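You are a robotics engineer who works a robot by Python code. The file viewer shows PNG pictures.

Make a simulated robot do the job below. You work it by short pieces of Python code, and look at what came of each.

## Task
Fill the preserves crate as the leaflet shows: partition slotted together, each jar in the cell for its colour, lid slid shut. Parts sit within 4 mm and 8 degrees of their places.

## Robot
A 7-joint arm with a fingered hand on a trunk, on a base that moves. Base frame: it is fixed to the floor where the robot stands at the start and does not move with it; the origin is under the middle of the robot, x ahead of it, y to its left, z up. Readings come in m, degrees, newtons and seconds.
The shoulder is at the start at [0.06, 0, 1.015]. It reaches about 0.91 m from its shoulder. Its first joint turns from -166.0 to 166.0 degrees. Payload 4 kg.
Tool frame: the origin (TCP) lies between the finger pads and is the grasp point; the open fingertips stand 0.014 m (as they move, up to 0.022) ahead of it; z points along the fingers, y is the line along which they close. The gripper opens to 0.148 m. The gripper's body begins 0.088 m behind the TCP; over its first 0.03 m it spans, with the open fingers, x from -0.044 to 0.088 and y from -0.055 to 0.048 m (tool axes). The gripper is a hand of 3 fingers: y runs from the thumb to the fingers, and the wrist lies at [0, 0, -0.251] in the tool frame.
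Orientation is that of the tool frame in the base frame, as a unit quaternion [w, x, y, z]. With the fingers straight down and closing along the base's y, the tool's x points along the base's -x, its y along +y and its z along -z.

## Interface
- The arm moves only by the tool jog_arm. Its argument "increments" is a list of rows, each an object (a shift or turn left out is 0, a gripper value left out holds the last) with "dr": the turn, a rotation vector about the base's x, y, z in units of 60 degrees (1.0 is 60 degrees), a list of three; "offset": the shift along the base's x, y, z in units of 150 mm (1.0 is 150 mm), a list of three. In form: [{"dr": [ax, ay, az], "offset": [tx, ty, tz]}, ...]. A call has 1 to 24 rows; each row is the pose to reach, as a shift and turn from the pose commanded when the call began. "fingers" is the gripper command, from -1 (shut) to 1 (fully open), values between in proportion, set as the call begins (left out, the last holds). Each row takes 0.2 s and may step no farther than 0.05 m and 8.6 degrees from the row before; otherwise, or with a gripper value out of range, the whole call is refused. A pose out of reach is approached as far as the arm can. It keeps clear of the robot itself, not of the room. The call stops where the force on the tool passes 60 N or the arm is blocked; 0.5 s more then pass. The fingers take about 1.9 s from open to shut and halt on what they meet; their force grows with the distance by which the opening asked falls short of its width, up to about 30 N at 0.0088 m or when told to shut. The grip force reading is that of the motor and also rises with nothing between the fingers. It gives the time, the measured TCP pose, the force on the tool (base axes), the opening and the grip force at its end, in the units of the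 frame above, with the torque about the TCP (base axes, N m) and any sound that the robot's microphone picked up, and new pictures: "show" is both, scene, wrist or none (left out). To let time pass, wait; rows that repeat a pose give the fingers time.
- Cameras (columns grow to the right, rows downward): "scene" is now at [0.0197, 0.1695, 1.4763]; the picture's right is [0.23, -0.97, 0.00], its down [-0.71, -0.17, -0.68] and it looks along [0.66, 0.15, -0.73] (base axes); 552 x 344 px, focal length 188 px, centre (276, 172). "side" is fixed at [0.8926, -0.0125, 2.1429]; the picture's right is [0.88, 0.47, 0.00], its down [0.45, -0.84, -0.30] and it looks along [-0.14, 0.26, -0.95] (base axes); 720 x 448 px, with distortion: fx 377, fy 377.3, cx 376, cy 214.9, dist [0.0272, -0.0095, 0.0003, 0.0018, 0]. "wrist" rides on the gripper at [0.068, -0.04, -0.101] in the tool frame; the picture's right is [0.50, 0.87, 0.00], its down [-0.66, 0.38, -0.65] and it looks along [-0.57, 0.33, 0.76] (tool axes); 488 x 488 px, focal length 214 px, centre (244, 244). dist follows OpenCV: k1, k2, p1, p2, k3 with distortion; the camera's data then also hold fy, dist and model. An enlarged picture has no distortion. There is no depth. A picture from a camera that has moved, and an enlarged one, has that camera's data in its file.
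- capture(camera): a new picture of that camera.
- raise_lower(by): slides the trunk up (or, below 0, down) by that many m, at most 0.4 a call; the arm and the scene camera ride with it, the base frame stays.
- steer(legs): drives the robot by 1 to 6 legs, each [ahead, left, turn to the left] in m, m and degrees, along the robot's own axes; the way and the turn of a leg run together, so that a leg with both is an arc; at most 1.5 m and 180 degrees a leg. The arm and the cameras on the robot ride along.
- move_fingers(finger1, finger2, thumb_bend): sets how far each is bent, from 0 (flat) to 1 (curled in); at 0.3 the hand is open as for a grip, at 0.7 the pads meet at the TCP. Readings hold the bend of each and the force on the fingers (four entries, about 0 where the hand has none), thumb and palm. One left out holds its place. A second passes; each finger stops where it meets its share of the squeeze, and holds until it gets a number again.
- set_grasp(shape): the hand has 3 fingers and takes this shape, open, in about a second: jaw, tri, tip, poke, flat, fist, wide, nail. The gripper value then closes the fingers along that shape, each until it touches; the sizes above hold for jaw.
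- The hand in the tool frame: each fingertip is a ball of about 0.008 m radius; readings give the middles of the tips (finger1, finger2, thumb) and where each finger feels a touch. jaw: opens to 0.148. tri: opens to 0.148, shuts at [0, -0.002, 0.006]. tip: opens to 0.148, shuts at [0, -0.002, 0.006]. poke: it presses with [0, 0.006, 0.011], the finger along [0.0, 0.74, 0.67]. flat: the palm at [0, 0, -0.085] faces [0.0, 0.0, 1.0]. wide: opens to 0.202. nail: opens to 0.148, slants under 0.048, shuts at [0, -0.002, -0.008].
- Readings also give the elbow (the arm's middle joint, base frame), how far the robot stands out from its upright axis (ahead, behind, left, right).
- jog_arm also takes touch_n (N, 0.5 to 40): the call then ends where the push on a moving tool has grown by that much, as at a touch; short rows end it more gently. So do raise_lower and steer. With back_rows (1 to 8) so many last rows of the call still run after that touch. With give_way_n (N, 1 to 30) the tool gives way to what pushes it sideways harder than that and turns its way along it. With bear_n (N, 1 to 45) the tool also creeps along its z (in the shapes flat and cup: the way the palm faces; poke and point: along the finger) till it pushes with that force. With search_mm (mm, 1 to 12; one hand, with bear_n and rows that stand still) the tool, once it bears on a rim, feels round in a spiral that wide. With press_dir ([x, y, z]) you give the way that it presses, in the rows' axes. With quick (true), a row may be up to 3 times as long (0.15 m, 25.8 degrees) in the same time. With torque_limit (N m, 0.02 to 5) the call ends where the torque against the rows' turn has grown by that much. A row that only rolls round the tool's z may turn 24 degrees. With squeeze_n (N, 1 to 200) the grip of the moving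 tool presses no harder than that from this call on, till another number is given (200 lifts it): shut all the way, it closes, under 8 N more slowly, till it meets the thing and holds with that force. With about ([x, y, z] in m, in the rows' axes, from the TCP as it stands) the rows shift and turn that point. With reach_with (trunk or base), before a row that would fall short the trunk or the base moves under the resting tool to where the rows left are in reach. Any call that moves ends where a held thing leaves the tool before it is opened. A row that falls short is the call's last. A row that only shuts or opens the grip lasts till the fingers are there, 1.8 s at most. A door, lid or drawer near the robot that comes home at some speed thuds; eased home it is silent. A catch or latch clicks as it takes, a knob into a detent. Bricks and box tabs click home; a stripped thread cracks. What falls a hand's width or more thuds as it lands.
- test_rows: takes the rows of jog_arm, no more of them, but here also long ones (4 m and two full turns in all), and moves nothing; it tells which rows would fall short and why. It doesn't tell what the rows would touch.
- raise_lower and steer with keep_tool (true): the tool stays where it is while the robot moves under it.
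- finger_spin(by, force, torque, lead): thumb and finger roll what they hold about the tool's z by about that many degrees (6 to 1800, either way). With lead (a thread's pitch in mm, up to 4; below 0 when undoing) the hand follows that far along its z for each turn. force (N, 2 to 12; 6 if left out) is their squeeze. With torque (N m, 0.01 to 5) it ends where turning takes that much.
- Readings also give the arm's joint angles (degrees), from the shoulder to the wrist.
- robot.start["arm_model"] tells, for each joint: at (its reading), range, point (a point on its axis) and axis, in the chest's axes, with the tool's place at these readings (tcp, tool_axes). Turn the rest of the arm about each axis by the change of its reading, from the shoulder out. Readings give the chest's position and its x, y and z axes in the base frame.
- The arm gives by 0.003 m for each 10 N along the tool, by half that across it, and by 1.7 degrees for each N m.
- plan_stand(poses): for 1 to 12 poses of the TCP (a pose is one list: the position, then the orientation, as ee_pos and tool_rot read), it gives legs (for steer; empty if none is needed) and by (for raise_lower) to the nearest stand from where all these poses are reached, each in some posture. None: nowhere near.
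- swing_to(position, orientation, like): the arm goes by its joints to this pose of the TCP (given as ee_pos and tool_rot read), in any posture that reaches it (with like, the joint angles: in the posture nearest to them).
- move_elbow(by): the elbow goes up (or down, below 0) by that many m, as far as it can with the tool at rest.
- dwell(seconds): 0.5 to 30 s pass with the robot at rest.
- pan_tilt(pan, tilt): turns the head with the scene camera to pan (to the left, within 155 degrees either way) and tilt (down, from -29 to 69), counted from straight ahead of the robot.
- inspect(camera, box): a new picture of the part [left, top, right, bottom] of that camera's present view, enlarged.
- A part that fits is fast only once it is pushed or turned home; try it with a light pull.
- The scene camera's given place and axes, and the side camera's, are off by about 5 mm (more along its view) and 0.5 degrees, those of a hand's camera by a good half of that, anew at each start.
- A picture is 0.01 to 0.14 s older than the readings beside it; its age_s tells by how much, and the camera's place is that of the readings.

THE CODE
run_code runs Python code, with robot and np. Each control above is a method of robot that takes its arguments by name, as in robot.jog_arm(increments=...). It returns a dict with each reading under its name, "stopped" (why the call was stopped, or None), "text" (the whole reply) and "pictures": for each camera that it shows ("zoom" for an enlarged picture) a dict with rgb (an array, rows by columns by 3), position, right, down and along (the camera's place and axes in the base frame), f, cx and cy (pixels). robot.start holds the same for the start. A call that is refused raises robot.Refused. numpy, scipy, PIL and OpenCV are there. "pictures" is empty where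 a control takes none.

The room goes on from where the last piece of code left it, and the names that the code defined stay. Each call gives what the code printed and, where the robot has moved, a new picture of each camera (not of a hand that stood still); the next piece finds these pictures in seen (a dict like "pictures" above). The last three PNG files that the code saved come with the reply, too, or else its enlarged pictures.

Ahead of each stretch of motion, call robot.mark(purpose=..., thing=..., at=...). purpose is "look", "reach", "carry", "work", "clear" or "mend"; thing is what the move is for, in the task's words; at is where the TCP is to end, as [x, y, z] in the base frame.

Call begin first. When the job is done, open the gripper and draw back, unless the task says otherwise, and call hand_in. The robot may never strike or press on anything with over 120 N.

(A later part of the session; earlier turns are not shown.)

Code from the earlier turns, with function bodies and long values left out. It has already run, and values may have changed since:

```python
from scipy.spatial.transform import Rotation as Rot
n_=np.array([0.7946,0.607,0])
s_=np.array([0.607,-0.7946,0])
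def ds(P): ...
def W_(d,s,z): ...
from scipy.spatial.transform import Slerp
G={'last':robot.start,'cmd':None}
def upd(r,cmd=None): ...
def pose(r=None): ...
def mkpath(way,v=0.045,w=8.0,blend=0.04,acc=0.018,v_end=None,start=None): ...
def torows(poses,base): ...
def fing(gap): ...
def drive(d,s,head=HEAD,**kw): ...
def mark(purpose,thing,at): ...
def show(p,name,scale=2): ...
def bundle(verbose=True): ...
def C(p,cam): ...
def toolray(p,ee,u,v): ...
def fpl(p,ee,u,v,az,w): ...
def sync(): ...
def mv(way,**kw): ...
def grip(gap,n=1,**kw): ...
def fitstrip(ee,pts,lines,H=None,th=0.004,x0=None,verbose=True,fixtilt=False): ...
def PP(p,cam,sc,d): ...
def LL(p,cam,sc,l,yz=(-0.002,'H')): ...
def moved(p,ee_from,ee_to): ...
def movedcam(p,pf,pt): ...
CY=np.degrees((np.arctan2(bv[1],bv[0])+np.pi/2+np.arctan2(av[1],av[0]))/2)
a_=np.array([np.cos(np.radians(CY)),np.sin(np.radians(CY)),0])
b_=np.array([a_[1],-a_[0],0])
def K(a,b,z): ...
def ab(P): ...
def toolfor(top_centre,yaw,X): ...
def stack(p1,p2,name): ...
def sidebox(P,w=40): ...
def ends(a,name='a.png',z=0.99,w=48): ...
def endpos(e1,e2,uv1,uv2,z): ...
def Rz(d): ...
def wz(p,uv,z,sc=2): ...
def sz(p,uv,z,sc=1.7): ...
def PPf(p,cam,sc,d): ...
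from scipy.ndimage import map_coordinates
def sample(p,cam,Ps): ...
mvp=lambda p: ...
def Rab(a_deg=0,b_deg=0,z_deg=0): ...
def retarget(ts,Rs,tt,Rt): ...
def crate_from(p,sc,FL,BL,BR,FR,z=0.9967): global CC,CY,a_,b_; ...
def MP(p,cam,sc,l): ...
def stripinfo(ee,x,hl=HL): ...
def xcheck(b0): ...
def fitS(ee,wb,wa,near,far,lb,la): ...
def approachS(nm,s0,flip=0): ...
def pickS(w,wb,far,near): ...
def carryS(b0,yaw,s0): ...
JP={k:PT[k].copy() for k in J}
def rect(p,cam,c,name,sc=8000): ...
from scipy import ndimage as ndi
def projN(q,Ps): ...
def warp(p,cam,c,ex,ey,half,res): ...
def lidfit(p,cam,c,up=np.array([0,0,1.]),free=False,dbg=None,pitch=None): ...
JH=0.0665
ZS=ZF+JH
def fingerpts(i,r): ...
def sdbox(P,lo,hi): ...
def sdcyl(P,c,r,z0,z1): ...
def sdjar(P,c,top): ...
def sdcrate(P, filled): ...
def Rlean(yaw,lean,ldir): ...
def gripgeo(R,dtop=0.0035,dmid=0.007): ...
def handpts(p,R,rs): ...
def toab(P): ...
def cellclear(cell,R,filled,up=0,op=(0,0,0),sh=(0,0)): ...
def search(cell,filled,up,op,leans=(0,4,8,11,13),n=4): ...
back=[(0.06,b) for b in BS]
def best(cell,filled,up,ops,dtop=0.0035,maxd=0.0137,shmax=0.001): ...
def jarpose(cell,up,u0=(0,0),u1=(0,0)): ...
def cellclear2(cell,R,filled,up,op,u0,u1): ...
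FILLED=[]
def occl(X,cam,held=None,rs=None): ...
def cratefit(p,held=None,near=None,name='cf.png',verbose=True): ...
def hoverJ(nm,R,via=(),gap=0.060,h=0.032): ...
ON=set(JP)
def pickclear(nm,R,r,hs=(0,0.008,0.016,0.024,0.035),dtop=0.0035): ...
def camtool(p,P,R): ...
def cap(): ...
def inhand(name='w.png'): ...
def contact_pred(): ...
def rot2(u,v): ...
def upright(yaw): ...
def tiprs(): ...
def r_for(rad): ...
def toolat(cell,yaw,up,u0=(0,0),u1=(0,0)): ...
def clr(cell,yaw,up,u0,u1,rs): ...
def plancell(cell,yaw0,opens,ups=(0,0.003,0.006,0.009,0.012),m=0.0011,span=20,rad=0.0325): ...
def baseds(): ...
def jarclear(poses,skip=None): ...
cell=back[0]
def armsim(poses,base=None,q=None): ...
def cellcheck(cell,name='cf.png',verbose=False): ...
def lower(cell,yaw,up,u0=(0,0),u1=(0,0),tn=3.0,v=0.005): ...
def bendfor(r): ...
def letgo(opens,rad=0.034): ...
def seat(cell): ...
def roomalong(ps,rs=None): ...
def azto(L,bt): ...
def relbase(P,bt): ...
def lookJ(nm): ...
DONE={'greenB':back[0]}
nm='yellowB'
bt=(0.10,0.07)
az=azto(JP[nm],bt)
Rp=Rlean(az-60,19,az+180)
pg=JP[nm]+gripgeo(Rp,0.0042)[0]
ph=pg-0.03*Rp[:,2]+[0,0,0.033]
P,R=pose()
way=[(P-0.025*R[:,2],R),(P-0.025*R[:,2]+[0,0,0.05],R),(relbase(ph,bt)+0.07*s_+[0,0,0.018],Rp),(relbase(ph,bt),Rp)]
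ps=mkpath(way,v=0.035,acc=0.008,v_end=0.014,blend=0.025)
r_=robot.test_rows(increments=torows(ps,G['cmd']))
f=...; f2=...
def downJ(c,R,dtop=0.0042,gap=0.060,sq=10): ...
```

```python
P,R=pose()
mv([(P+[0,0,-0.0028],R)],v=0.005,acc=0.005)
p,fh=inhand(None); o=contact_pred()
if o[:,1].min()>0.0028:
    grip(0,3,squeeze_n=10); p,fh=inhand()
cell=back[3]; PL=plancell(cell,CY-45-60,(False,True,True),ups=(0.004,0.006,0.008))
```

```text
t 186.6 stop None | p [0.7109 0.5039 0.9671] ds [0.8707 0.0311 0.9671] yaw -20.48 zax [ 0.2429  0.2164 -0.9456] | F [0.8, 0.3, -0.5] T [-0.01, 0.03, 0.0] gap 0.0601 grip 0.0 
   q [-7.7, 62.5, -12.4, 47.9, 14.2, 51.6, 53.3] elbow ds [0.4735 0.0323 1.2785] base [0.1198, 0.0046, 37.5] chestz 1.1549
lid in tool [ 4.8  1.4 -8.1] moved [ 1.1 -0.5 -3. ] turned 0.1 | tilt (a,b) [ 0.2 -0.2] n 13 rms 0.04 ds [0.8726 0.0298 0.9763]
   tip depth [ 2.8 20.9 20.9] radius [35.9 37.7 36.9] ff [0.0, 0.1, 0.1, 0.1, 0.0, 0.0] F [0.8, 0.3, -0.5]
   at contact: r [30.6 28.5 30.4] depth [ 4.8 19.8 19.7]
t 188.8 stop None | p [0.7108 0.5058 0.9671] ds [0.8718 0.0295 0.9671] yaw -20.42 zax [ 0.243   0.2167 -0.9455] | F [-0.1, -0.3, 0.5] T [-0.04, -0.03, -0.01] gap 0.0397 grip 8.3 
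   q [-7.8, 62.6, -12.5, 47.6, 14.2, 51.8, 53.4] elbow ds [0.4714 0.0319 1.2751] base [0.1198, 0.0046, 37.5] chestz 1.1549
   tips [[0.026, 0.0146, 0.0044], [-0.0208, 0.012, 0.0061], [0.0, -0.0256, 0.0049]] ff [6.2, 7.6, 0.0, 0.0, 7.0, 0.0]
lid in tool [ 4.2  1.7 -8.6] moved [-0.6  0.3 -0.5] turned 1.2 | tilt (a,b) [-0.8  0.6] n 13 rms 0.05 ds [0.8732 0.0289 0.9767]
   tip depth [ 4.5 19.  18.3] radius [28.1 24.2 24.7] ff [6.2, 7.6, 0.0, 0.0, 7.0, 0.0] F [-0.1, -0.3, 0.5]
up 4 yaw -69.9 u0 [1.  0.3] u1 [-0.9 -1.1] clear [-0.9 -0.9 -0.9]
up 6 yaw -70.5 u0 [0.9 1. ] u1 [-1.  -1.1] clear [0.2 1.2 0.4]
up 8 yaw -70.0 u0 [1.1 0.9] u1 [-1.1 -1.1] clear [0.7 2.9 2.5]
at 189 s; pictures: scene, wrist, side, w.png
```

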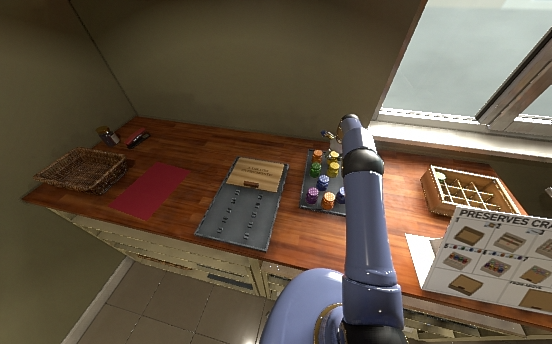

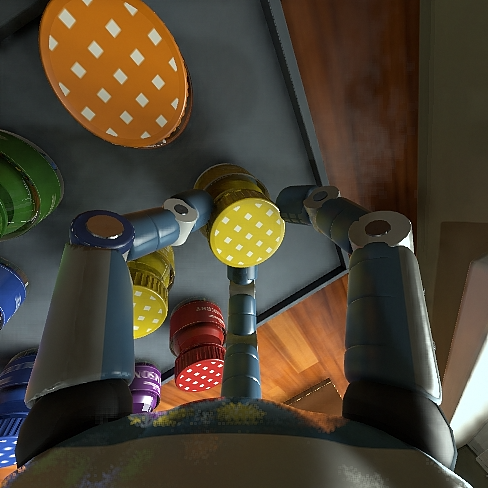

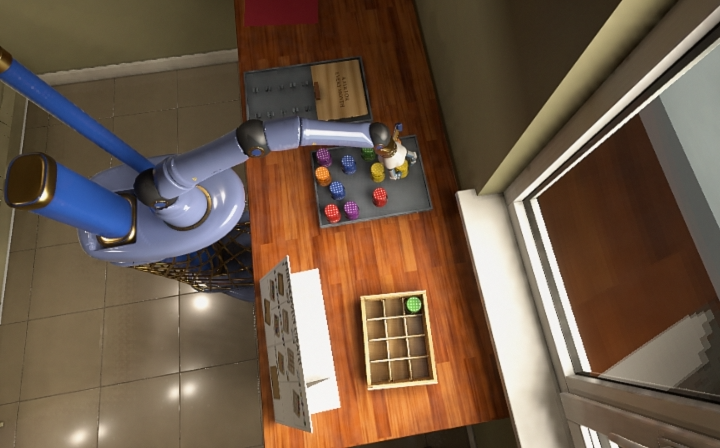

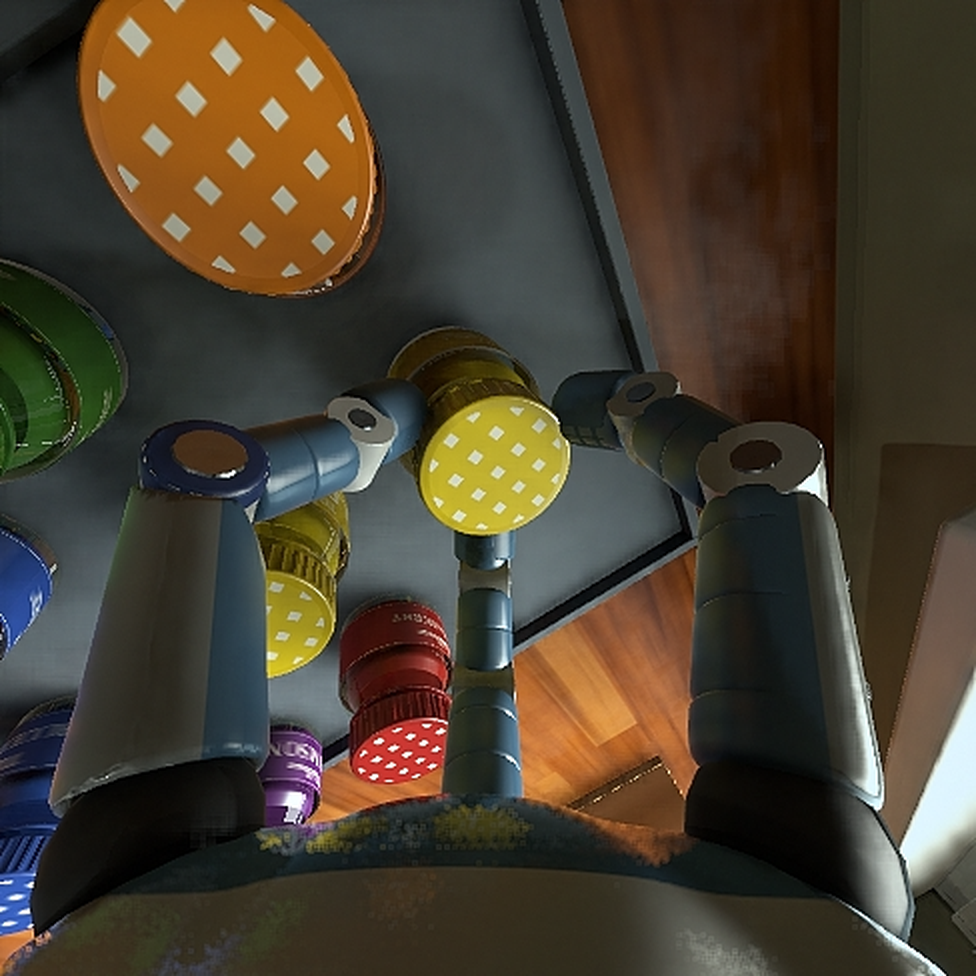

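```python
def slerp(R0,R1,t): return Slerp([0,1],Rot.from_matrix([R0,R1]))(t).as_matrix()
def inward(cell,k): return np.array([-k if cell[0]>0.03 else (k if cell[0]<-0.03 else 0), -np.sign(cell[1])*k if abs(cell[1])>0.06 else 0])
def tohover(cell,yaw):
    Ph,Rh=toolat(cell,yaw,0.050,inward(cell,0.001)); Pm,_=toolat(cell,yaw,0.092,inward(cell,0.006)); return [(Pm,Rh),(Ph,Rh)]
def carryJ(nm,cell,yaw,bt,back_=0.04):
    Pc,Rc=toolat(cell,yaw,0.115,inward(cell,0.012)); P,R=pose(); sync(); tow=W_(baseds()[0]+0.06,baseds()[1],0)-P; tow[2]=0; tow/=np.linalg.norm(tow)
    way=[(P+[0,0,0.03]+back_*0.15*tow,R),(P+[0,0,0.105]+back_*0.6*tow,slerp(R,Rc,0.2)),(relbase(Pc,bt),Rc)]
    kw=dict(v=0.035,acc=0.009,v_end=0.014,blend=0.03); ps=mkpath(way,**kw); jc=jarclear(ps,nm); print(jc); q1=armsim(ps); armsim(tohover(cell,yaw),base=bt,q=q1)
    r_=robot.test_rows(increments=torows(ps[:24],G['cmd'])); print(r_['text'].split('\n')[0][:200])
    if 'every row' not in r_['text'] or jc.min()<8: return None
    mark('carry',nm[:-1]+' jar',toolat(cell,yaw,0)[0]); r=mv(way,**kw); ON.discard(nm)
    if r['stopped']: return None
    p,fh=inhand(None); r=drive(*bt)
    if r['stopped']: return None
    mv(tohover(cell,yaw),v=0.016,acc=0.008,v_end=0.006,blend=0.01); return cellcheck(cell)
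yaw=PL[6][0]; e=carryJ(nm,cell,yaw,(0.10,0.422))
```

```text
[ 28.  24.  19.  21.  36.  43.  42.  43.  47.  61.  83. 111. 134. 146.]
arm axis to leaflet edge 0.249, stretch 0.635, err 0.0 q [  6.  54. -29.  47.  16.  67.  83.]
arm axis to leaflet edge 0.131, stretch 0.638, err 0.0 q [  7.  60. -28.  46.  17.  61.  83.]
every row is in reach
t 192.0 stop None | p [0.8161 0.2403 1.0834] ds [0.7943 0.3044 1.0834] yaw -72.06 zax [ 0.3061 -0.0683 -0.9495] | F [0.2, 0.3, -2.2] T [0.01, -0.01, 0.0] gap 0.0393 grip 10.0 
   q [5.3, 53.4, -28.8, 48.2, 15.0, 66.0, 84.0] elbow ds [0.445  0.1132 1.3292] base [0.1198, 0.0046, 37.5] chestz 1.1549
lid in tool [ 4.2  1.2 -8.9] moved [ 0.  -0.6 -0.3] turned 0.7 | tilt (a,b) [-0.5 -0.7] n 13 rms 0.04 ds [0.796  0.3046 1.0932]
   tip depth [ 5.  19.  18.5] radius [28.4 24.6 24.2] ff [7.2, 8.9, 0.1, 0.1, 9.3, 0.0] F [0.2, 0.3, -2.2]
t 195.2 stop None | p [ 1.0284 -0.0348  1.0827] ds [0.796  0.6519 1.0827] yaw -72.59 zax [ 0.31   -0.0728 -0.9479] | F [-0.1, -0.7, -1.7] T [0.01, -0.02, -0.03] gap 0.0392 grip 10.2 
   q [5.1, 53.4, -28.9, 48.3, 14.9, 65.8, 84.1] elbow ds [0.4445 0.4588 1.3288] base [0.3331, -0.2674, 37.1] chestz 1.1537
   base ds [0.1024 0.4147 0.    ] chest ds [0.102  0.4134 1.1537]
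t 196.7 stop None | p [ 1.0493 -0.0395  1.0211] ds [0.8098 0.6683 1.0211] yaw -71.48 zax [ 0.2929 -0.0575 -0.9544] | F [0.6, -0.3, -1.8] T [-0.03, 0.01, -0.02] gap 0.0387 grip 9.8 
   q [8.6, 61.0, -26.8, 43.6, 16.6, 63.1, 82.7] elbow ds [0.4644 0.4761 1.2879] base [0.333, -0.2673, 37.1] chestz 1.1537
lid in tool [ 4.3  1.1 -8.6] moved [ 0.  -0.1  0.3] turned 0.5 | tilt (a,b) [0.4 0.5] n 13 rms 0.05 ds [0.8117 0.6686 1.0306]
   tip depth [ 6.3 19.2 18.3] radius [28.6 24.8 24.1] ff [6.6, 8.8, 0.1, 0.0, 10.0, 0.1] F [0.6, -0.3, -1.8]
  crate seen at the cell: shift mm [-1.4 -2.7] turn -0.01 dz -0.5 n 8
  jar bottom off cell centre (a,b) mm [ 0.8 -0.2] height over partition 8.6
at 197 s; pictures: scene, wrist, side, cf.png
```

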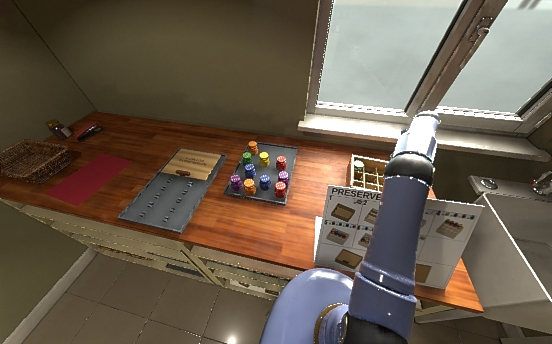

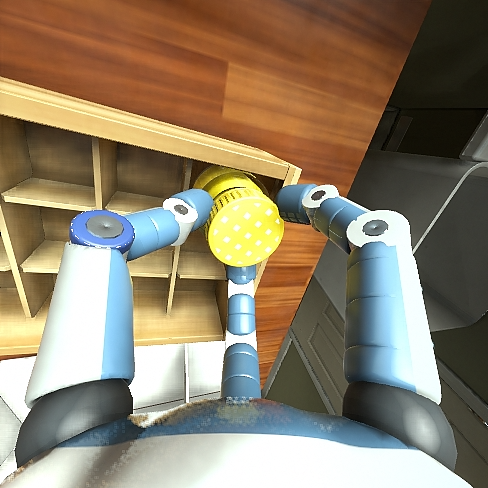

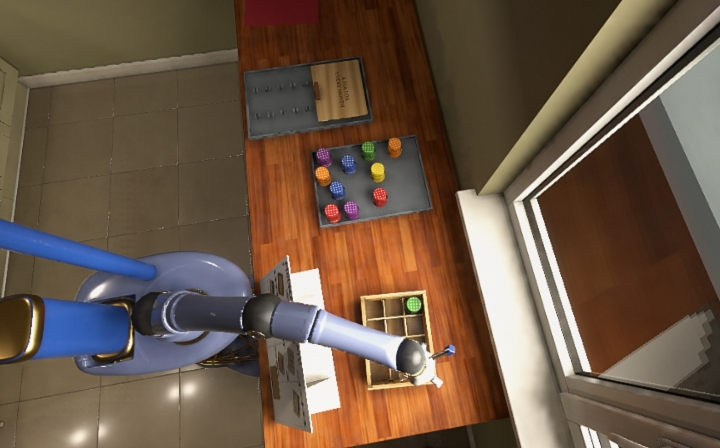

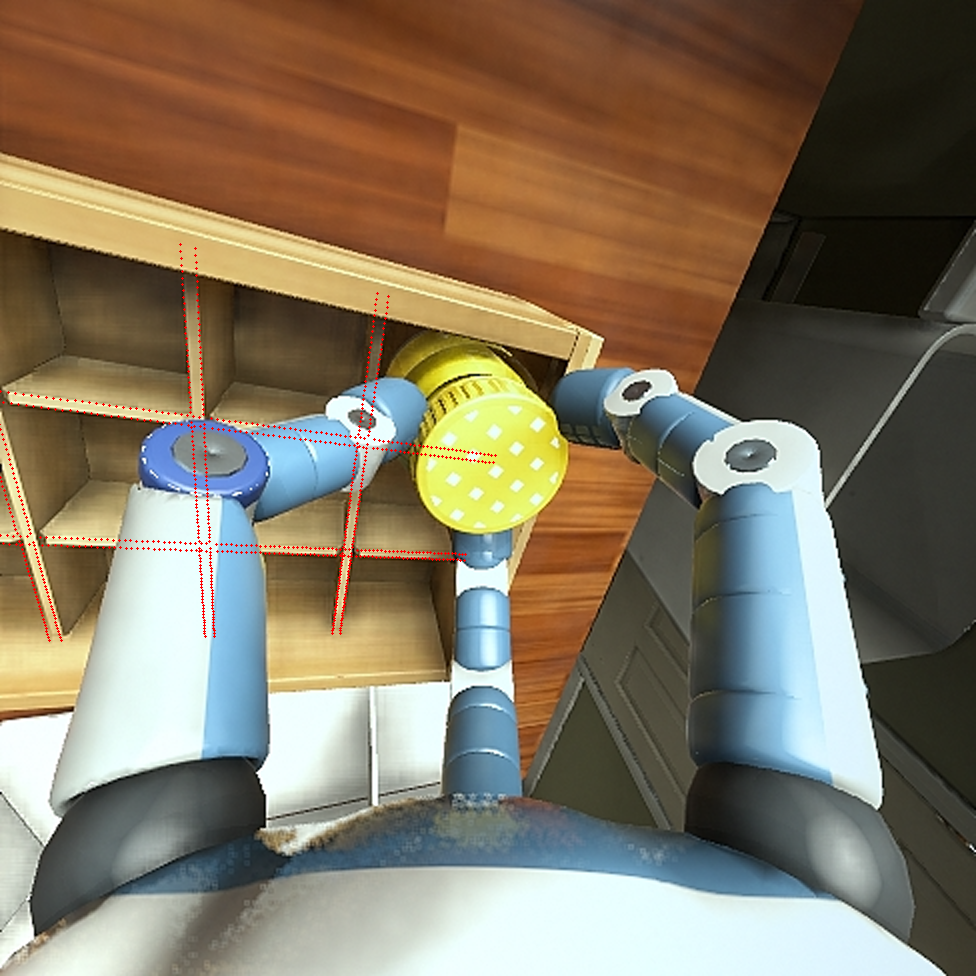

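```python
def lower(cell,yaw,up,u0=(0,0),u1=(0,0),tn=3.0,v=0.005,extra=0.001):
    o=G['sh']+[0,0,G['dz']]
    way=[toolat(cell,yaw,0.045),toolat(cell,yaw,0.032),toolat(cell,yaw,up,u0,u1)]; way[-1]=(way[-1][0]-[0,0,extra],way[-1][1])
    print('room on the way',[float(np.round((sdcrate(toab(handpts(P,R,tiprs())[0]),FILLED)-handpts(P,R,tiprs())[1]).min()*1000,1)) for P,R in mkpath(way[1:],v=0.005,acc=0.005,blend=0.003,start=way[0])])
    r=mv([(P+o,R) for P,R in way],v=v,w=1.5,acc=v,blend=0.003,touch_n=tn)
    p,f=inhand(); h=f['c'][2]-ZS-G['dz']; print('  jar over the floor %.1f mm'%(h*1000))
    return h
h=lower(cell,*PL[6])
if h<0.011:
    P,R=pose(); mark('clear',nm[:-1]+' jar',P+[0,0,0.06]); r=letgo((0,1,1)); f=seat(cell)
```

```text
room on the way [11.6, 7.5, 3.7, 1.1, -0.2, -0.4, -0.5, -0.5, -0.5]
t 199.7 stop None | p [ 1.0447 -0.0405  0.9762] ds [0.8055 0.6663 0.9762] yaw -72.82 zax [ 0.3805 -0.0865 -0.9207] | F [-0.9, 0.5, 0.1] T [0.04, -0.07, -0.05] gap 0.0393 grip 9.9 
   q [3.6, 59.2, -28.4, 58.6, 15.6, 46.7, 84.1] elbow ds [0.4643 0.4497 1.3002] base [0.333, -0.2673, 37.1] chestz 1.1537
lid in tool [ 4.3  0.8 -8.9] moved [ 0.1 -0.3 -0.2] turned 0.4 | tilt (a,b) [-3.5 -4.1] n 13 rms 0.04 ds [0.807  0.6655 0.9859]
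   tip depth [ 6.2 18.3 19.3] radius [28.3 24.6 25.1] ff [9.2, 9.4, 0.0, 0.1, 10.7, 0.1] F [-0.9, 0.5, 0.1]
  jar over the floor 5.5 mm
{'finger2': 0.5678947368421053, 'thumb_bend': 0.5526315789473685} | t 201.0 F [-0.3, -1.0, 0.7] bend [0.59, 0.56, 0.55] ff [1.6, 0.0, 0.0, 0.1, 0.1, 0.1] r [29.3 33.3 33. ] []
seated: off [-4.8 -2.4] z 0.3 tilt [-1.6 -2.2] n 13
at 201 s; pictures: scene, wrist, side, w.png
```

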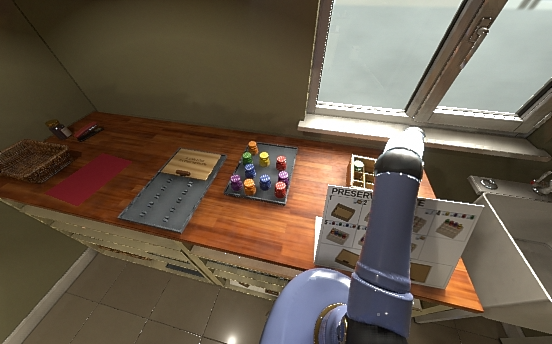

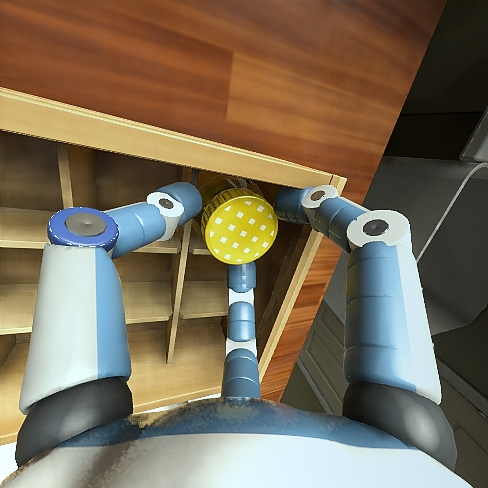

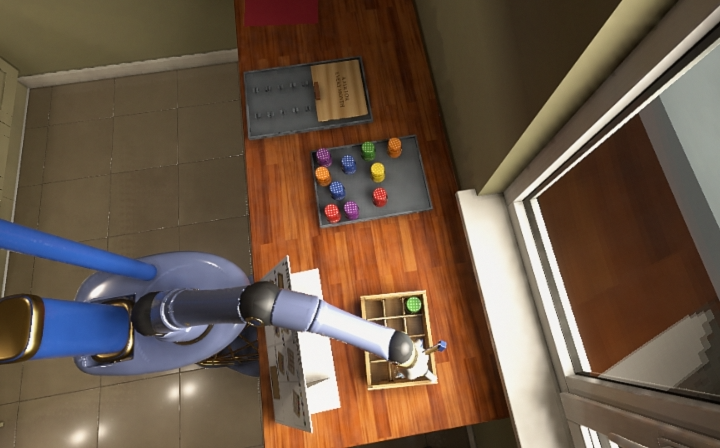

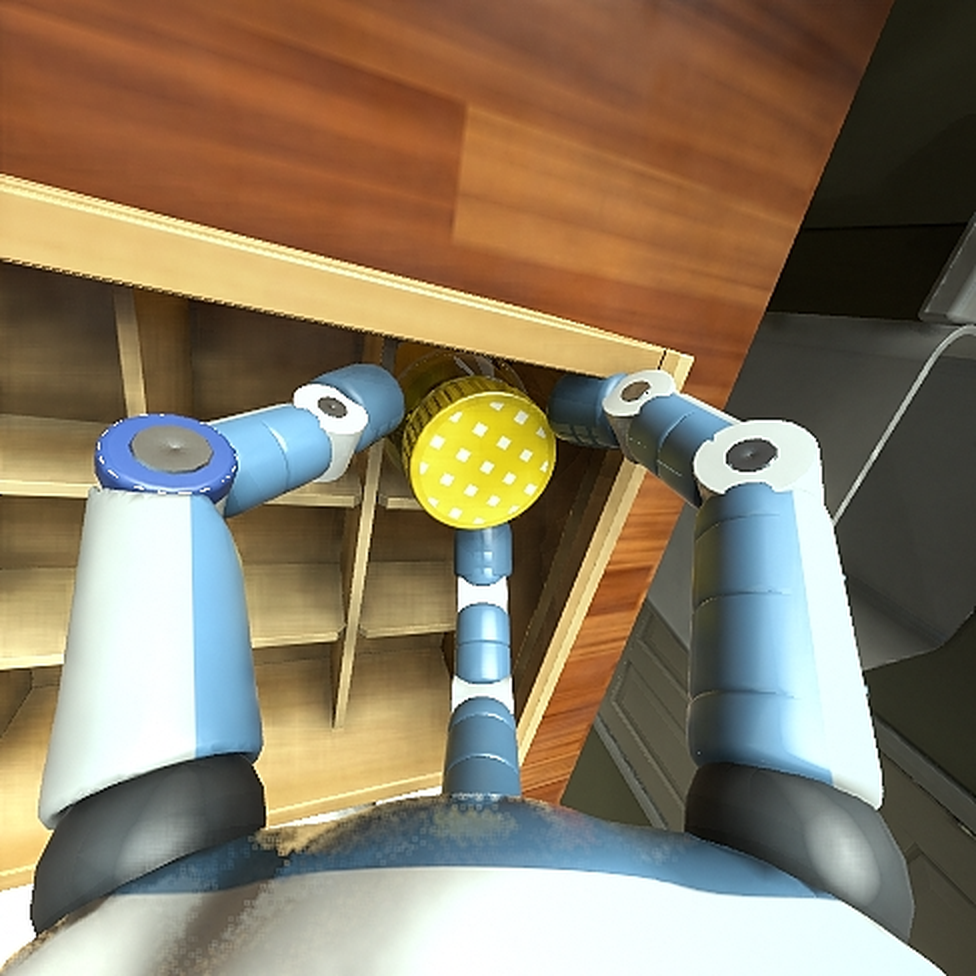

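```python
def reachJ(nm,Rp,bt=None,dtop=0.0042,hh=0.025,zt=1.045):
    pg=JP[nm]+gripgeo(Rp,dtop)[0]; ph=pg-0.03*Rp[:,2]+[0,0,hh]; P,R=pose(); sync()
    u=-(R[:,2]+[0,0,-1.]); u/=np.linalg.norm(u); p1=P+0.025*u; p2=p1+[0,0,zt+0.012-p1[2]]
    pe=ph if bt is None else relbase(ph,bt); dh=p2-pe; dh[2]=0; L=np.linalg.norm(dh); p3=pe+dh/L*min(0.06,L/2); p3[2]=zt+0.005
    if bt is not None and ab(pe)[1]>-0.21: pe=pe.copy(); pe[2]=max(pe[2],zt)
    way=[(p1,R),(p2,R),(p3,Rp),(pe,Rp)]; kw=dict(v=0.042,acc=0.008,v_end=0.012,blend=0.025)
    ps=mkpath(way,**kw); ro=roomalong(ps); print(ro,'| at the jar',pickclear(nm,Rp,0.038,dtop=dtop),np.round(gripgeo(Rp,dtop)[2]*1000,1)); q1=armsim(ps); armsim([(pg,Rp)],base=bt,q=q1)
    idx=np.unique(np.round(np.linspace(0,len(ps)-1,22)).astype(int))
    r_=robot.test_rows(increments=torows([ps[i] for i in idx]+([(pg,Rp)] if bt is None else []),G['cmd'])); print(len(ps),r_['text'].split('\n')[0][:200])
    if 'every row' not in r_['text'] or ro[4:].min()<12: return None
    if bt is None: mark('reach',nm[:-1]+' jar',pg)
    r=mv(way,**kw)
    if r['stopped']: return None
    if bt is not None: mark('reach',nm[:-1]+' jar',pg); drive(*bt)
    return lookJ(nm)
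FILLED.append(cell); DONE[nm]=cell
nm='redB'; az=azto(JP[nm],baseds()); Rp=Rlean(az-120,12.5,az+180); print(az)
res=reachJ(nm,Rp)
```

```text
62.6439139239853
[  0   7  18  40  50  53  57  43  42  37  56 177 143 109  80  62  53  40
  35] | at the jar (array([81.7, 21.4, 20. ]), array([7.2, 3.2, 7.2])) [ 4.2 13.8  4.2]
arm axis to leaflet edge 0.132, stretch 0.638, err 0.0 q [-33.  58. -20.  45.  19.  67. 113.]
arm axis to leaflet edge 0.143, stretch 0.636, err 0.0 q [-33.  63. -19.  46.  20.  61. 112.]
19 every row is in reach
t 205.2 stop None | p [0.693  0.3722 1.0319] ds [0.7766 0.1249 1.0319] yaw -56.69 zax [ 0.0988  0.1927 -0.9763] | F [0.0, 0.1, -0.3] T [-0.03, -0.04, -0.04] gap 0.0411 grip 0.1 
   q [-32.7, 58.0, -19.5, 45.1, 18.3, 66.5, 112.8] elbow ds [0.4247 0.258  1.3044] base [0.333, -0.2673, 37.1] chestz 1.1537
lid flat: shift ds mm [-2.6  1.2  0. ] n 13 rms 0.04 | free [-2.5  1.1  0.4] up [-0.1 -0. ] rms 0.04
at 205 s; pictures: scene, wrist, side, w.png
```

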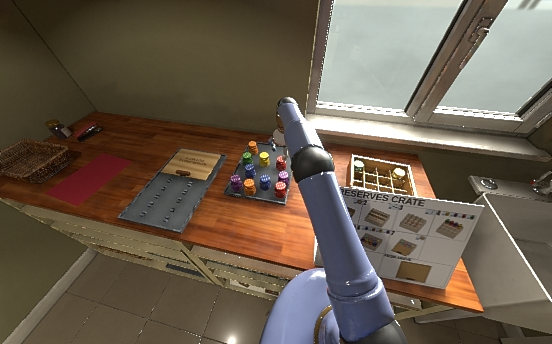

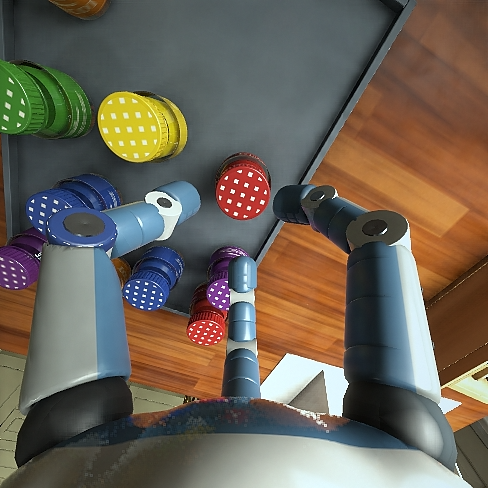

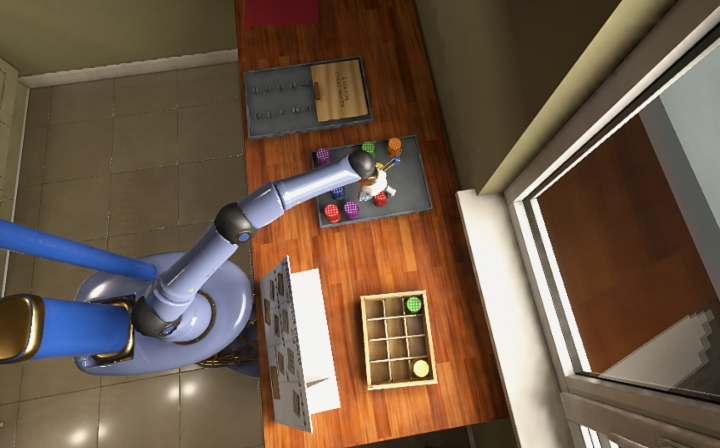

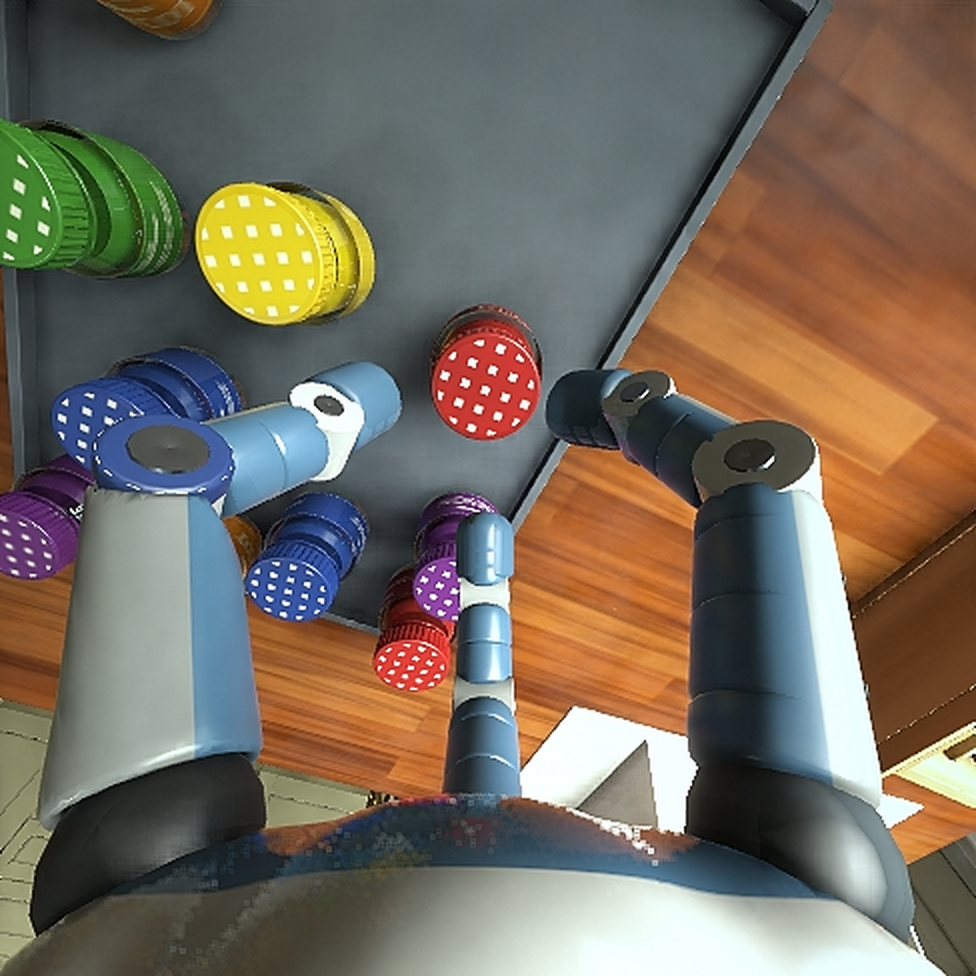

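```python
def pickJ(res,Rp,dtop=0.0042,**k):
    f,f2=res; return downJ(0.25*f['c']+0.75*f2['c']-[0,0,0.0011],Rp,dtop,**k)
ok=pickJ(res,Rp)
cell=back[1]
if ok: PL=plancell(cell,CY-120,(True,True,True),ups=(0,),span=10,m=0.0005)
```

```text
t 208.0 stop None | p [0.6941 0.3777 0.9726] ds [0.7808 0.1212 0.9726] yaw -56.90 zax [ 0.1006  0.195  -0.9756] | F [0.5, 0.3, -0.1] T [0.01, 0.04, 0.01] gap 0.0604 grip 0.0 
   q [-32.6, 62.1, -18.6, 47.3, 19.0, 60.1, 112.2] elbow ds [0.4331 0.2547 1.2801] base [0.333, -0.2673, 37.1] chestz 1.1537
lid in tool [ 1.9  0.9 -1.9] moved [ 0.5  1.7 -0.7] turned 0.4 | tilt (a,b) [ 0.1 -0.1] n 13 rms 0.05 ds [0.7822 0.1225 0.9747]
   tip depth [ 3.8 16.3  3.2] radius [37.5 36.7 39.4] ff [0.0, 0.0, 0.0, 0.0, 0.0, 0.0] F [0.5, 0.3, -0.1]
   at contact: r [30.4 30.3 27.3] depth [ 4.7 14.7  4.9]
t 209.8 stop None | p [0.6941 0.3777 0.9723] ds [0.7808 0.1212 0.9723] yaw -56.79 zax [ 0.1004  0.195  -0.9757] | F [0.2, 0.0, 0.2] T [0.02, 0.0, -0.01] gap 0.0405 grip 9.5 
   q [-32.6, 62.1, -18.6, 47.4, 19.0, 60.1, 112.2] elbow ds [0.4331 0.2547 1.2801] base [0.333, -0.2673, 37.1] chestz 1.1537
   tips [[0.025, 0.015, 0.0052], [-0.0234, 0.0132, 0.0053], [-0.0003, -0.026, 0.0053]] ff [8.4, 7.8, 0.0, 0.0, 8.0, 0.1]
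lid in tool [ 2.1  0.5 -3.1] moved [ 0.2 -0.4 -1.2] turned 0.2 | tilt (a,b) [ 0.  -0.3] n 13 rms 0.05 ds [0.7822 0.1222 0.9757]
   tip depth [ 5.4 14.5  5.6] radius [27.9 25.9 27.3] ff [8.4, 7.8, 0.0, 0.0, 8.0, 0.1] F [0.2, 0.0, 0.2]
up 0 yaw -87.6 u0 [-0.5  0. ] u1 [0.3 0. ] clear [0.5 0.5 0.5]
at 210 s; pictures: scene, wrist, side, w.png
```

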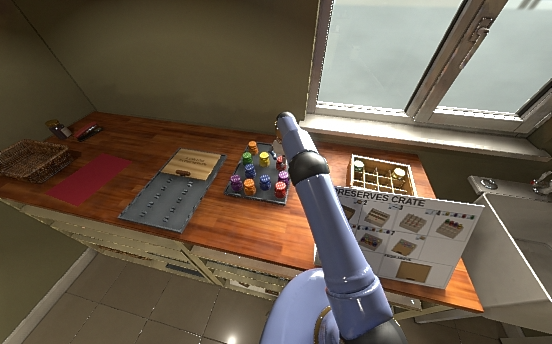

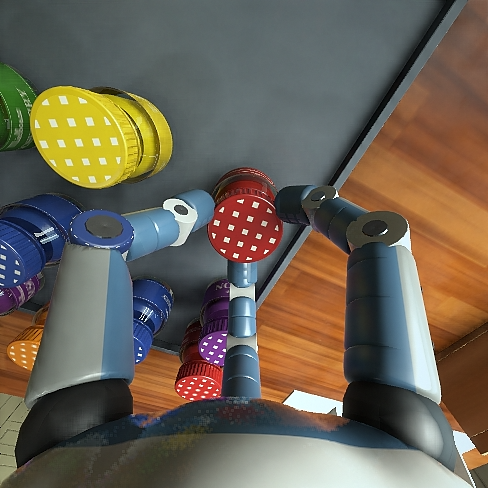

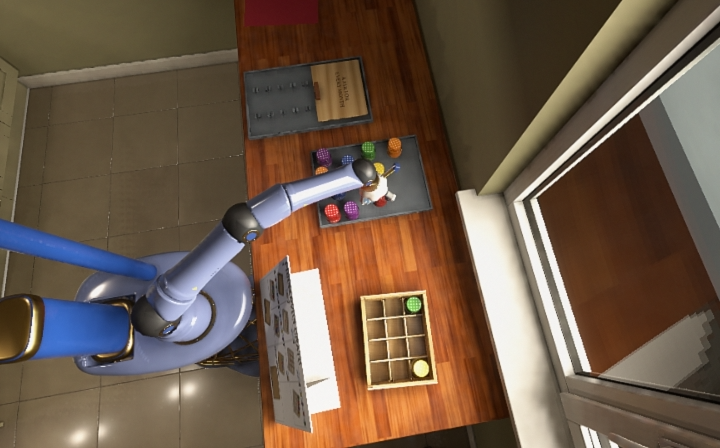

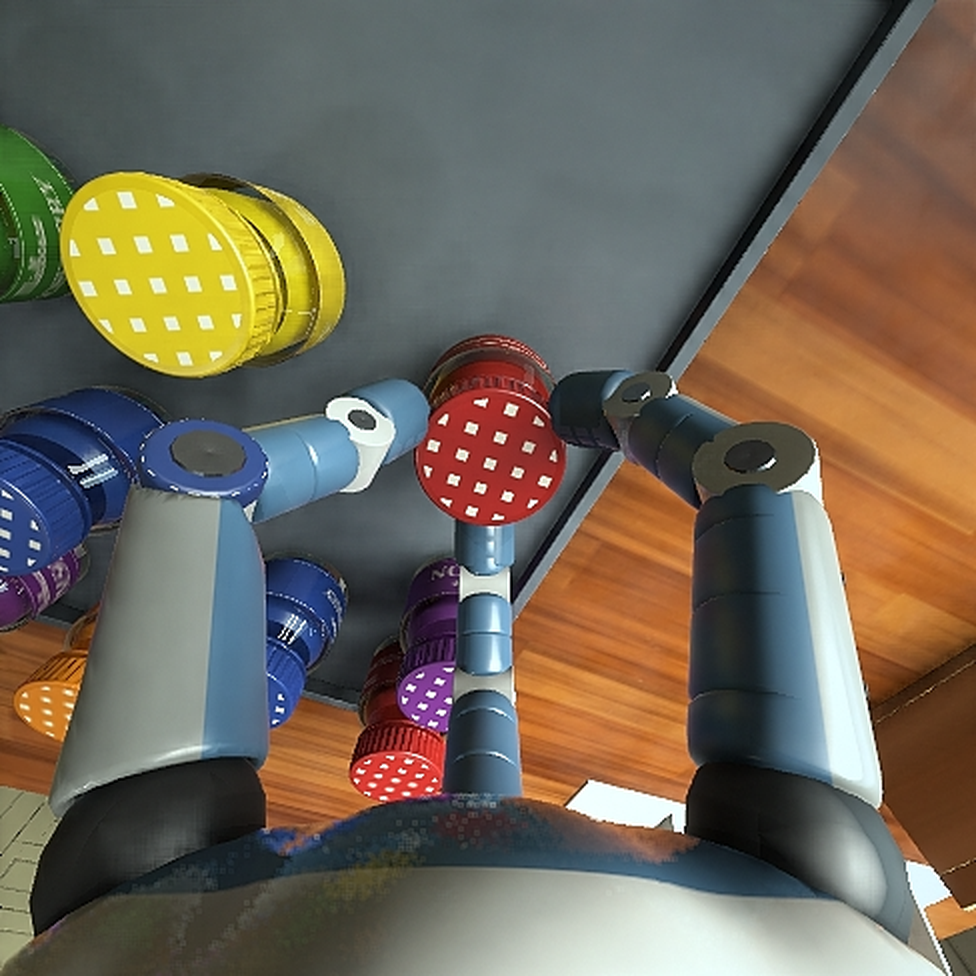

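```python
def carryD(nm,cell,yaw,back_=0.04,via=()):
    Pc,Rc=toolat(cell,yaw,0.115,inward(cell,0.014)); P,R=pose(); sync(); tow=W_(baseds()[0]+0.06,baseds()[1],0)-P; tow[2]=0; tow/=np.linalg.norm(tow)
    hv=tohover(cell,yaw); p1=P+[0,0,0.03]+back_*0.15*tow; p2=P+[0,0,0.112]+back_*0.6*tow
    way=[(p1,R),(p2,slerp(R,Rc,0.15))]+[(v,slerp(R,Rc,0.5)) for v in via]+[(Pc+[0,0,0.004],Rc)]+hv
    kw=dict(v=0.042,acc=0.009,v_end=0.004,blend=0.025); ps=mkpath(way,**kw); jc=jarclear(ps,nm); print(jc); armsim(ps)
    cr=[]
    for P_,R_ in ps:
        L=P_+R_@G['jc']; u=R_@G['ju']; th=np.linspace(0,2*np.pi,24)[:,None]; S=(np.linspace(L-u*0.02,L-u*JH,10)[:,None]+0.026*(np.cos(th)*a_+np.sin(th)*b_)).reshape(-1,3)
        cr.append(sdcrate(toab(S),FILLED).min() if abs(ab(L)[1])<0.2 else 0.099)
    print('jar to crate',np.round(np.array(cr)*1000))
    idx=np.unique(np.round(np.linspace(0,len(ps)-1,24)).astype(int))
    r_=robot.test_rows(increments=torows([ps[i] for i in idx],G['cmd'])); print(len(ps),r_['text'].split('\n')[0][:200])
    if 'every row' not in r_['text'] or jc.min()<7 or min(cr)<0.002: return None
    mark('carry',nm[:-1]+' jar',toolat(cell,yaw,0)[0]); r=mv(way,**kw); ON.discard(nm)
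    if r['stopped']: return None
    return cellcheck(cell)
yaw=PL[0][0]; e=carryD(nm,cell,yaw)
```

```text
[ 42.  44.  41.  41.  52.  60.  78. 105. 136. 171. 207. 243. 279. 311.
 340. 364. 372. 371. 371. 370. 370. 371.]
arm axis to leaflet edge 0.150, stretch 0.632, err 0.0 q [  2.  56. -25.  51.  26.  64. 102.]
jar to crate [99. 99. 99. 99. 99. 99. 99. 99. 99. 99. 99. 34. 34. 35. 42. 40. 26.  9.
  6.  5.  4.  3.]
22 every row is in reach
t 214.5 stop None | p [0.9854 0.0603 1.0295] ds [0.8196 0.5502 1.0295] yaw -86.85 zax [ 0.1842  0.1194 -0.9756] | F [-0.4, 0.0, -2.4] T [-0.02, 0.03, 0.0] gap 0.04 grip 10.2 
   q [2.3, 56.4, -24.2, 49.9, 24.6, 64.9, 102.3] elbow ds [0.4565 0.4412 1.3134] base [0.333, -0.2673, 37.1] chestz 1.1537
lid in tool [ 2.3 -0.1 -2.9] moved [ 0.2 -0.6  0.3] turned 0.5 | tilt (a,b) [-0.1 -0.6] n 13 rms 0.04 ds [0.8208 0.5514 1.0327]
   tip depth [ 5.7 14.2  5.7] radius [28.4 26.4 27.1] ff [8.9, 8.3, 0.0, 0.1, 8.8, 0.0] F [-0.4, 0.0, -2.4]
  crate seen at the cell: shift mm [-1.6 -0.4] turn -0.08 dz -0.4 n 7
  jar bottom off cell centre (a,b) mm [1.8 1.4] height over partition 10.7
at 214 s; pictures: scene, wrist, side, cf.png
```

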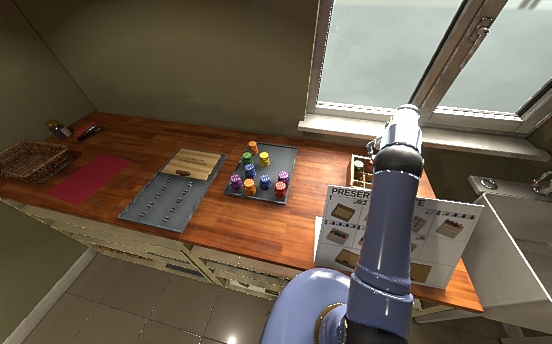

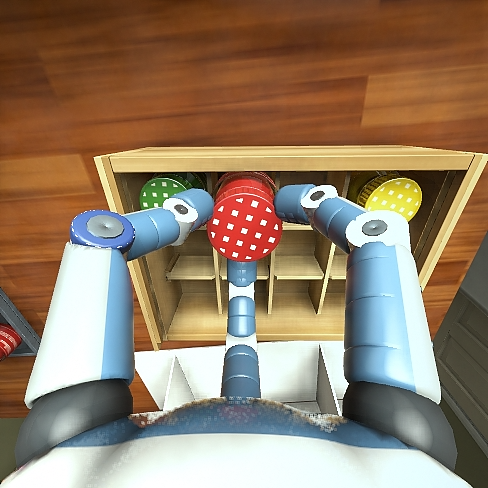

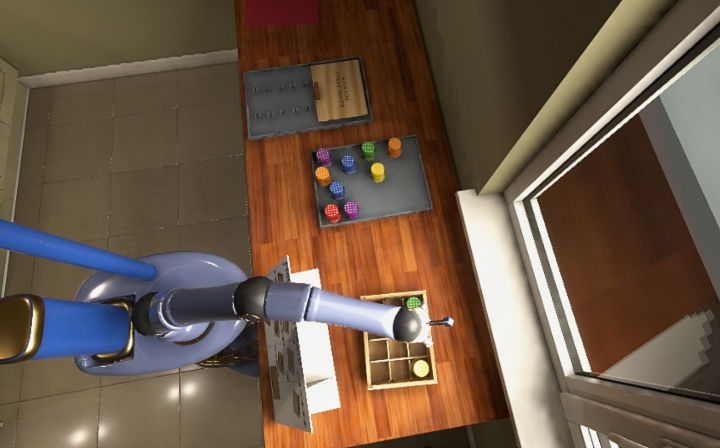

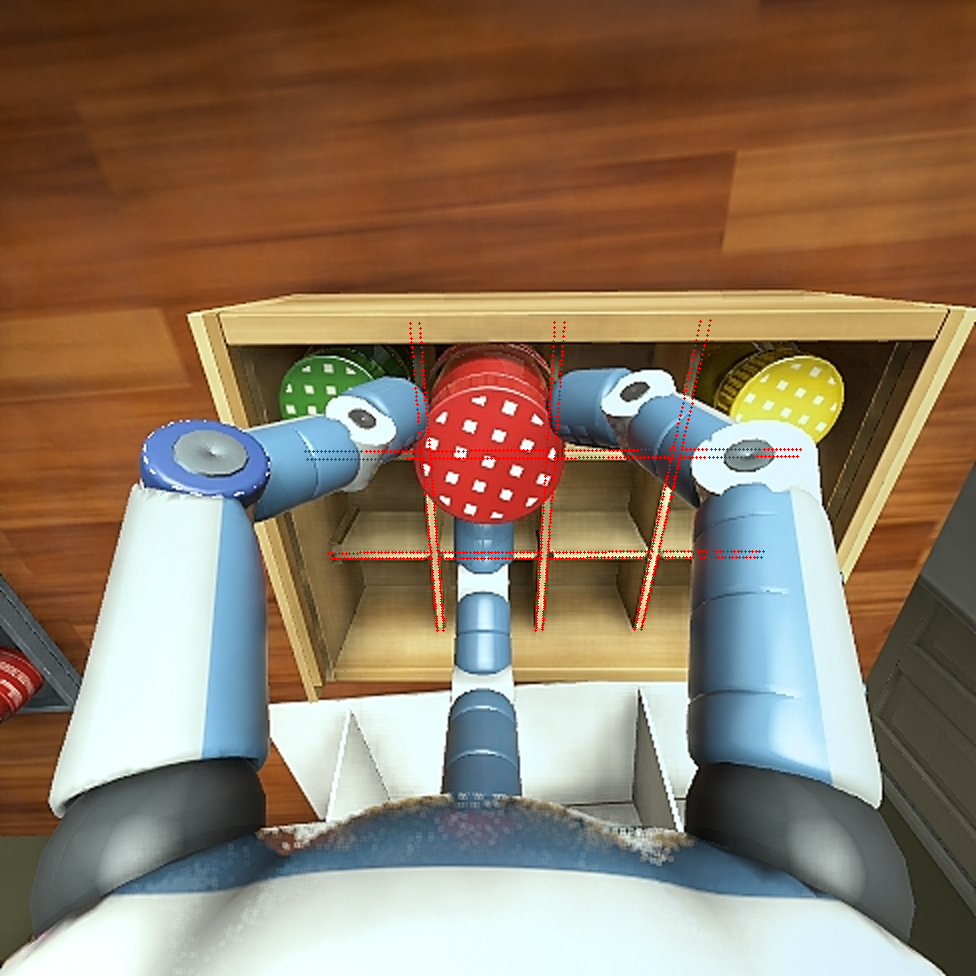

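```python
def rimcheck(p,held=None):
    q=C(p,'wrist'); cam=np.array(q['position']); ca=ab(cam); g=np.asarray(p['rgb']).astype(float)[...,:2].mean(2); t=np.arange(-0.006,0.00601,0.0001); H,W=g.shape
    for nm_,ax,u0,u1,rng in [('back',0,0.0882,0.0977,(-.11,.11)),('left',1,-0.1177,-0.1278,(-.07,.08)),('right',1,0.1177,0.1278,(-.07,.08))]:
      for e in (u0,u1):
        sg=np.sign(e-(u0+u1)/2); far=np.sign(e-ca[ax])==sg
        if not far: continue
        for lo,hi in ((rng[0],0),(0,rng[1])):
            vs=np.linspace(lo,hi,30); X=np.array([K(e,v,0.9967) if ax==0 else K(v,e,0.9967) for v in vs]); dirv=(a_ if ax==0 else b_)*sg
            uv=projN(q,X); ok=~occl(X+[0,0,0.003],cam,held)&~occl(X+dirv*.004+[0,0,0.003],cam,held)&(uv[:,0]>8)&(uv[:,0]<W-8)&(uv[:,1]>8)&(uv[:,1]<H*.8)
            if ok.sum()<6: continue
            uv=projN(q,(X[ok][:,None]+dirv*t[None,:,None]).reshape(-1,3))-.5
            pr=map_coordinates(g,[uv[:,1],uv[:,0]],order=1,mode='nearest').reshape(ok.sum(),-1).mean(0); d=-ndi.gaussian_filter1d(pr,3,order=1); k=np.argmax(d)
            print('  ',nm_,'%.4f'%e,'at %.2f'%vs[ok].mean(),'off %.1f mm'%(sg*t[k]*1000),'str %.0f'%d[k],'n',ok.sum())
P,R=pose(); rimcheck(G['pw'],P+R@G['jc']); cratefit(G['pw'],P+R@G['jc'],cell,None,True)
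```

```text
back 0.0882 at -0.06 off -1.3 mm str 16 n 22
   back 0.0882 at 0.06 off -1.3 mm str 15 n 30
   right 0.1278 at 0.05 off -0.4 mm str 11 n 23
     a -0.032 at -0.090 off -1.1 str 6.0 n23 res 0.2
     a -0.032 at 0.030 off -1.6 str 9.8 n23 res -0.2
     b -0.062 at -0.013 off -0.3 str 8.7 n10 res 0.2
     b -0.062 at -0.060 off -0.3 str 8.9 n23 res 0.2
     b 0.002 at -0.013 off -1.0 str 2.2 n10 res -0.4
     b 0.002 at -0.060 off -0.7 str 7.5 n23 res -0.0
     b 0.062 at -0.064 off -0.7 str 7.5 n19 res 0.1
  crate seen at the cell: shift mm [-1.6 -0.4] turn -0.08 dz -0.4 n 7
at 214 s; pictures: none, as the robot has not moved
```

```python
def letgo(opens,rad=0.034):
    rad=np.broadcast_to(rad,3); kw={k:bendfor(r_for(rad[i])[i]) for i,k in enumerate(('finger1','finger2','thumb_bend')) if opens[i]}
    r=robot.move_fingers(**kw); upd(r); print({k:round(v,3) for k,v in kw.items()},'| t',r['time'],'F',r['force'],'bend',r['bend'],'ff',r['finger forces'],'r',np.round(tiprs()*1000,1),[l for l in r['text'].split('\n') if 'sound' in l or 'heard' in l]); return r
h=lower(cell,yaw,0.0,(-0.0005,0),(-0.0005,0),extra=0.0015)
if h<0.004:
    P,R=pose(); mark('clear',nm[:-1]+' jar',P+[0,0,0.06]); r=letgo((1,1,1),(0.032,0.034,0.032)); f=seat(cell)
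```

```text
room on the way [14.8, 11.3, 8.4, 6.5, 5.8, 5.3, 4.8, 4.4, 3.9, 0.2]
t 217.4 stop stopped in row 11: the force on the tool changed by as much as was asked; the commanded pose now lies on the row's line, as far along as the tool got | p [0.9836 0.0595 0.9768] ds [0.8177 0.5498 0.9768] yaw -86.94 zax [ 0.1742  0.1289 -0.9762] | F [0.7, 0.5, -1.2] T [0.03, -0.01, 0.0] gap 0.0391 grip 10.1 
   q [2.5, 59.0, -22.8, 53.8, 25.8, 59.0, 100.6] elbow ds [0.4667 0.4416 1.3012] base [0.333, -0.2673, 37.1] chestz 1.1537
lid in tool [ 2.2  0.  -2.7] moved [-0.1  0.1  0.1] turned 0.9 | tilt (a,b) [-0.5  0.8] n 13 rms 0.04 ds [0.8188 0.551  0.9798]
   tip depth [ 6.4 14.4  6.3] radius [28.2 25.1 27.4] ff [8.3, 7.7, 0.1, 0.1, 9.0, 0.1] F [0.7, 0.5, -1.2]
  jar over the floor -0.6 mm
{'finger1': 0.568, 'finger2': 0.56, 'thumb_bend': 0.578} | t 218.4 F [-0.1, -0.2, -0.1] bend [0.56, 0.56, 0.57] ff [0.0, 0.0, 0.1, 0.1, 0.0, 0.0] r [34.8 33.5 31.2] []
seated: off [ 0.4 -0.8] z -1.2 tilt [ 0.  -0.1] n 13
at 218 s; pictures: scene, wrist, side, w.png
```

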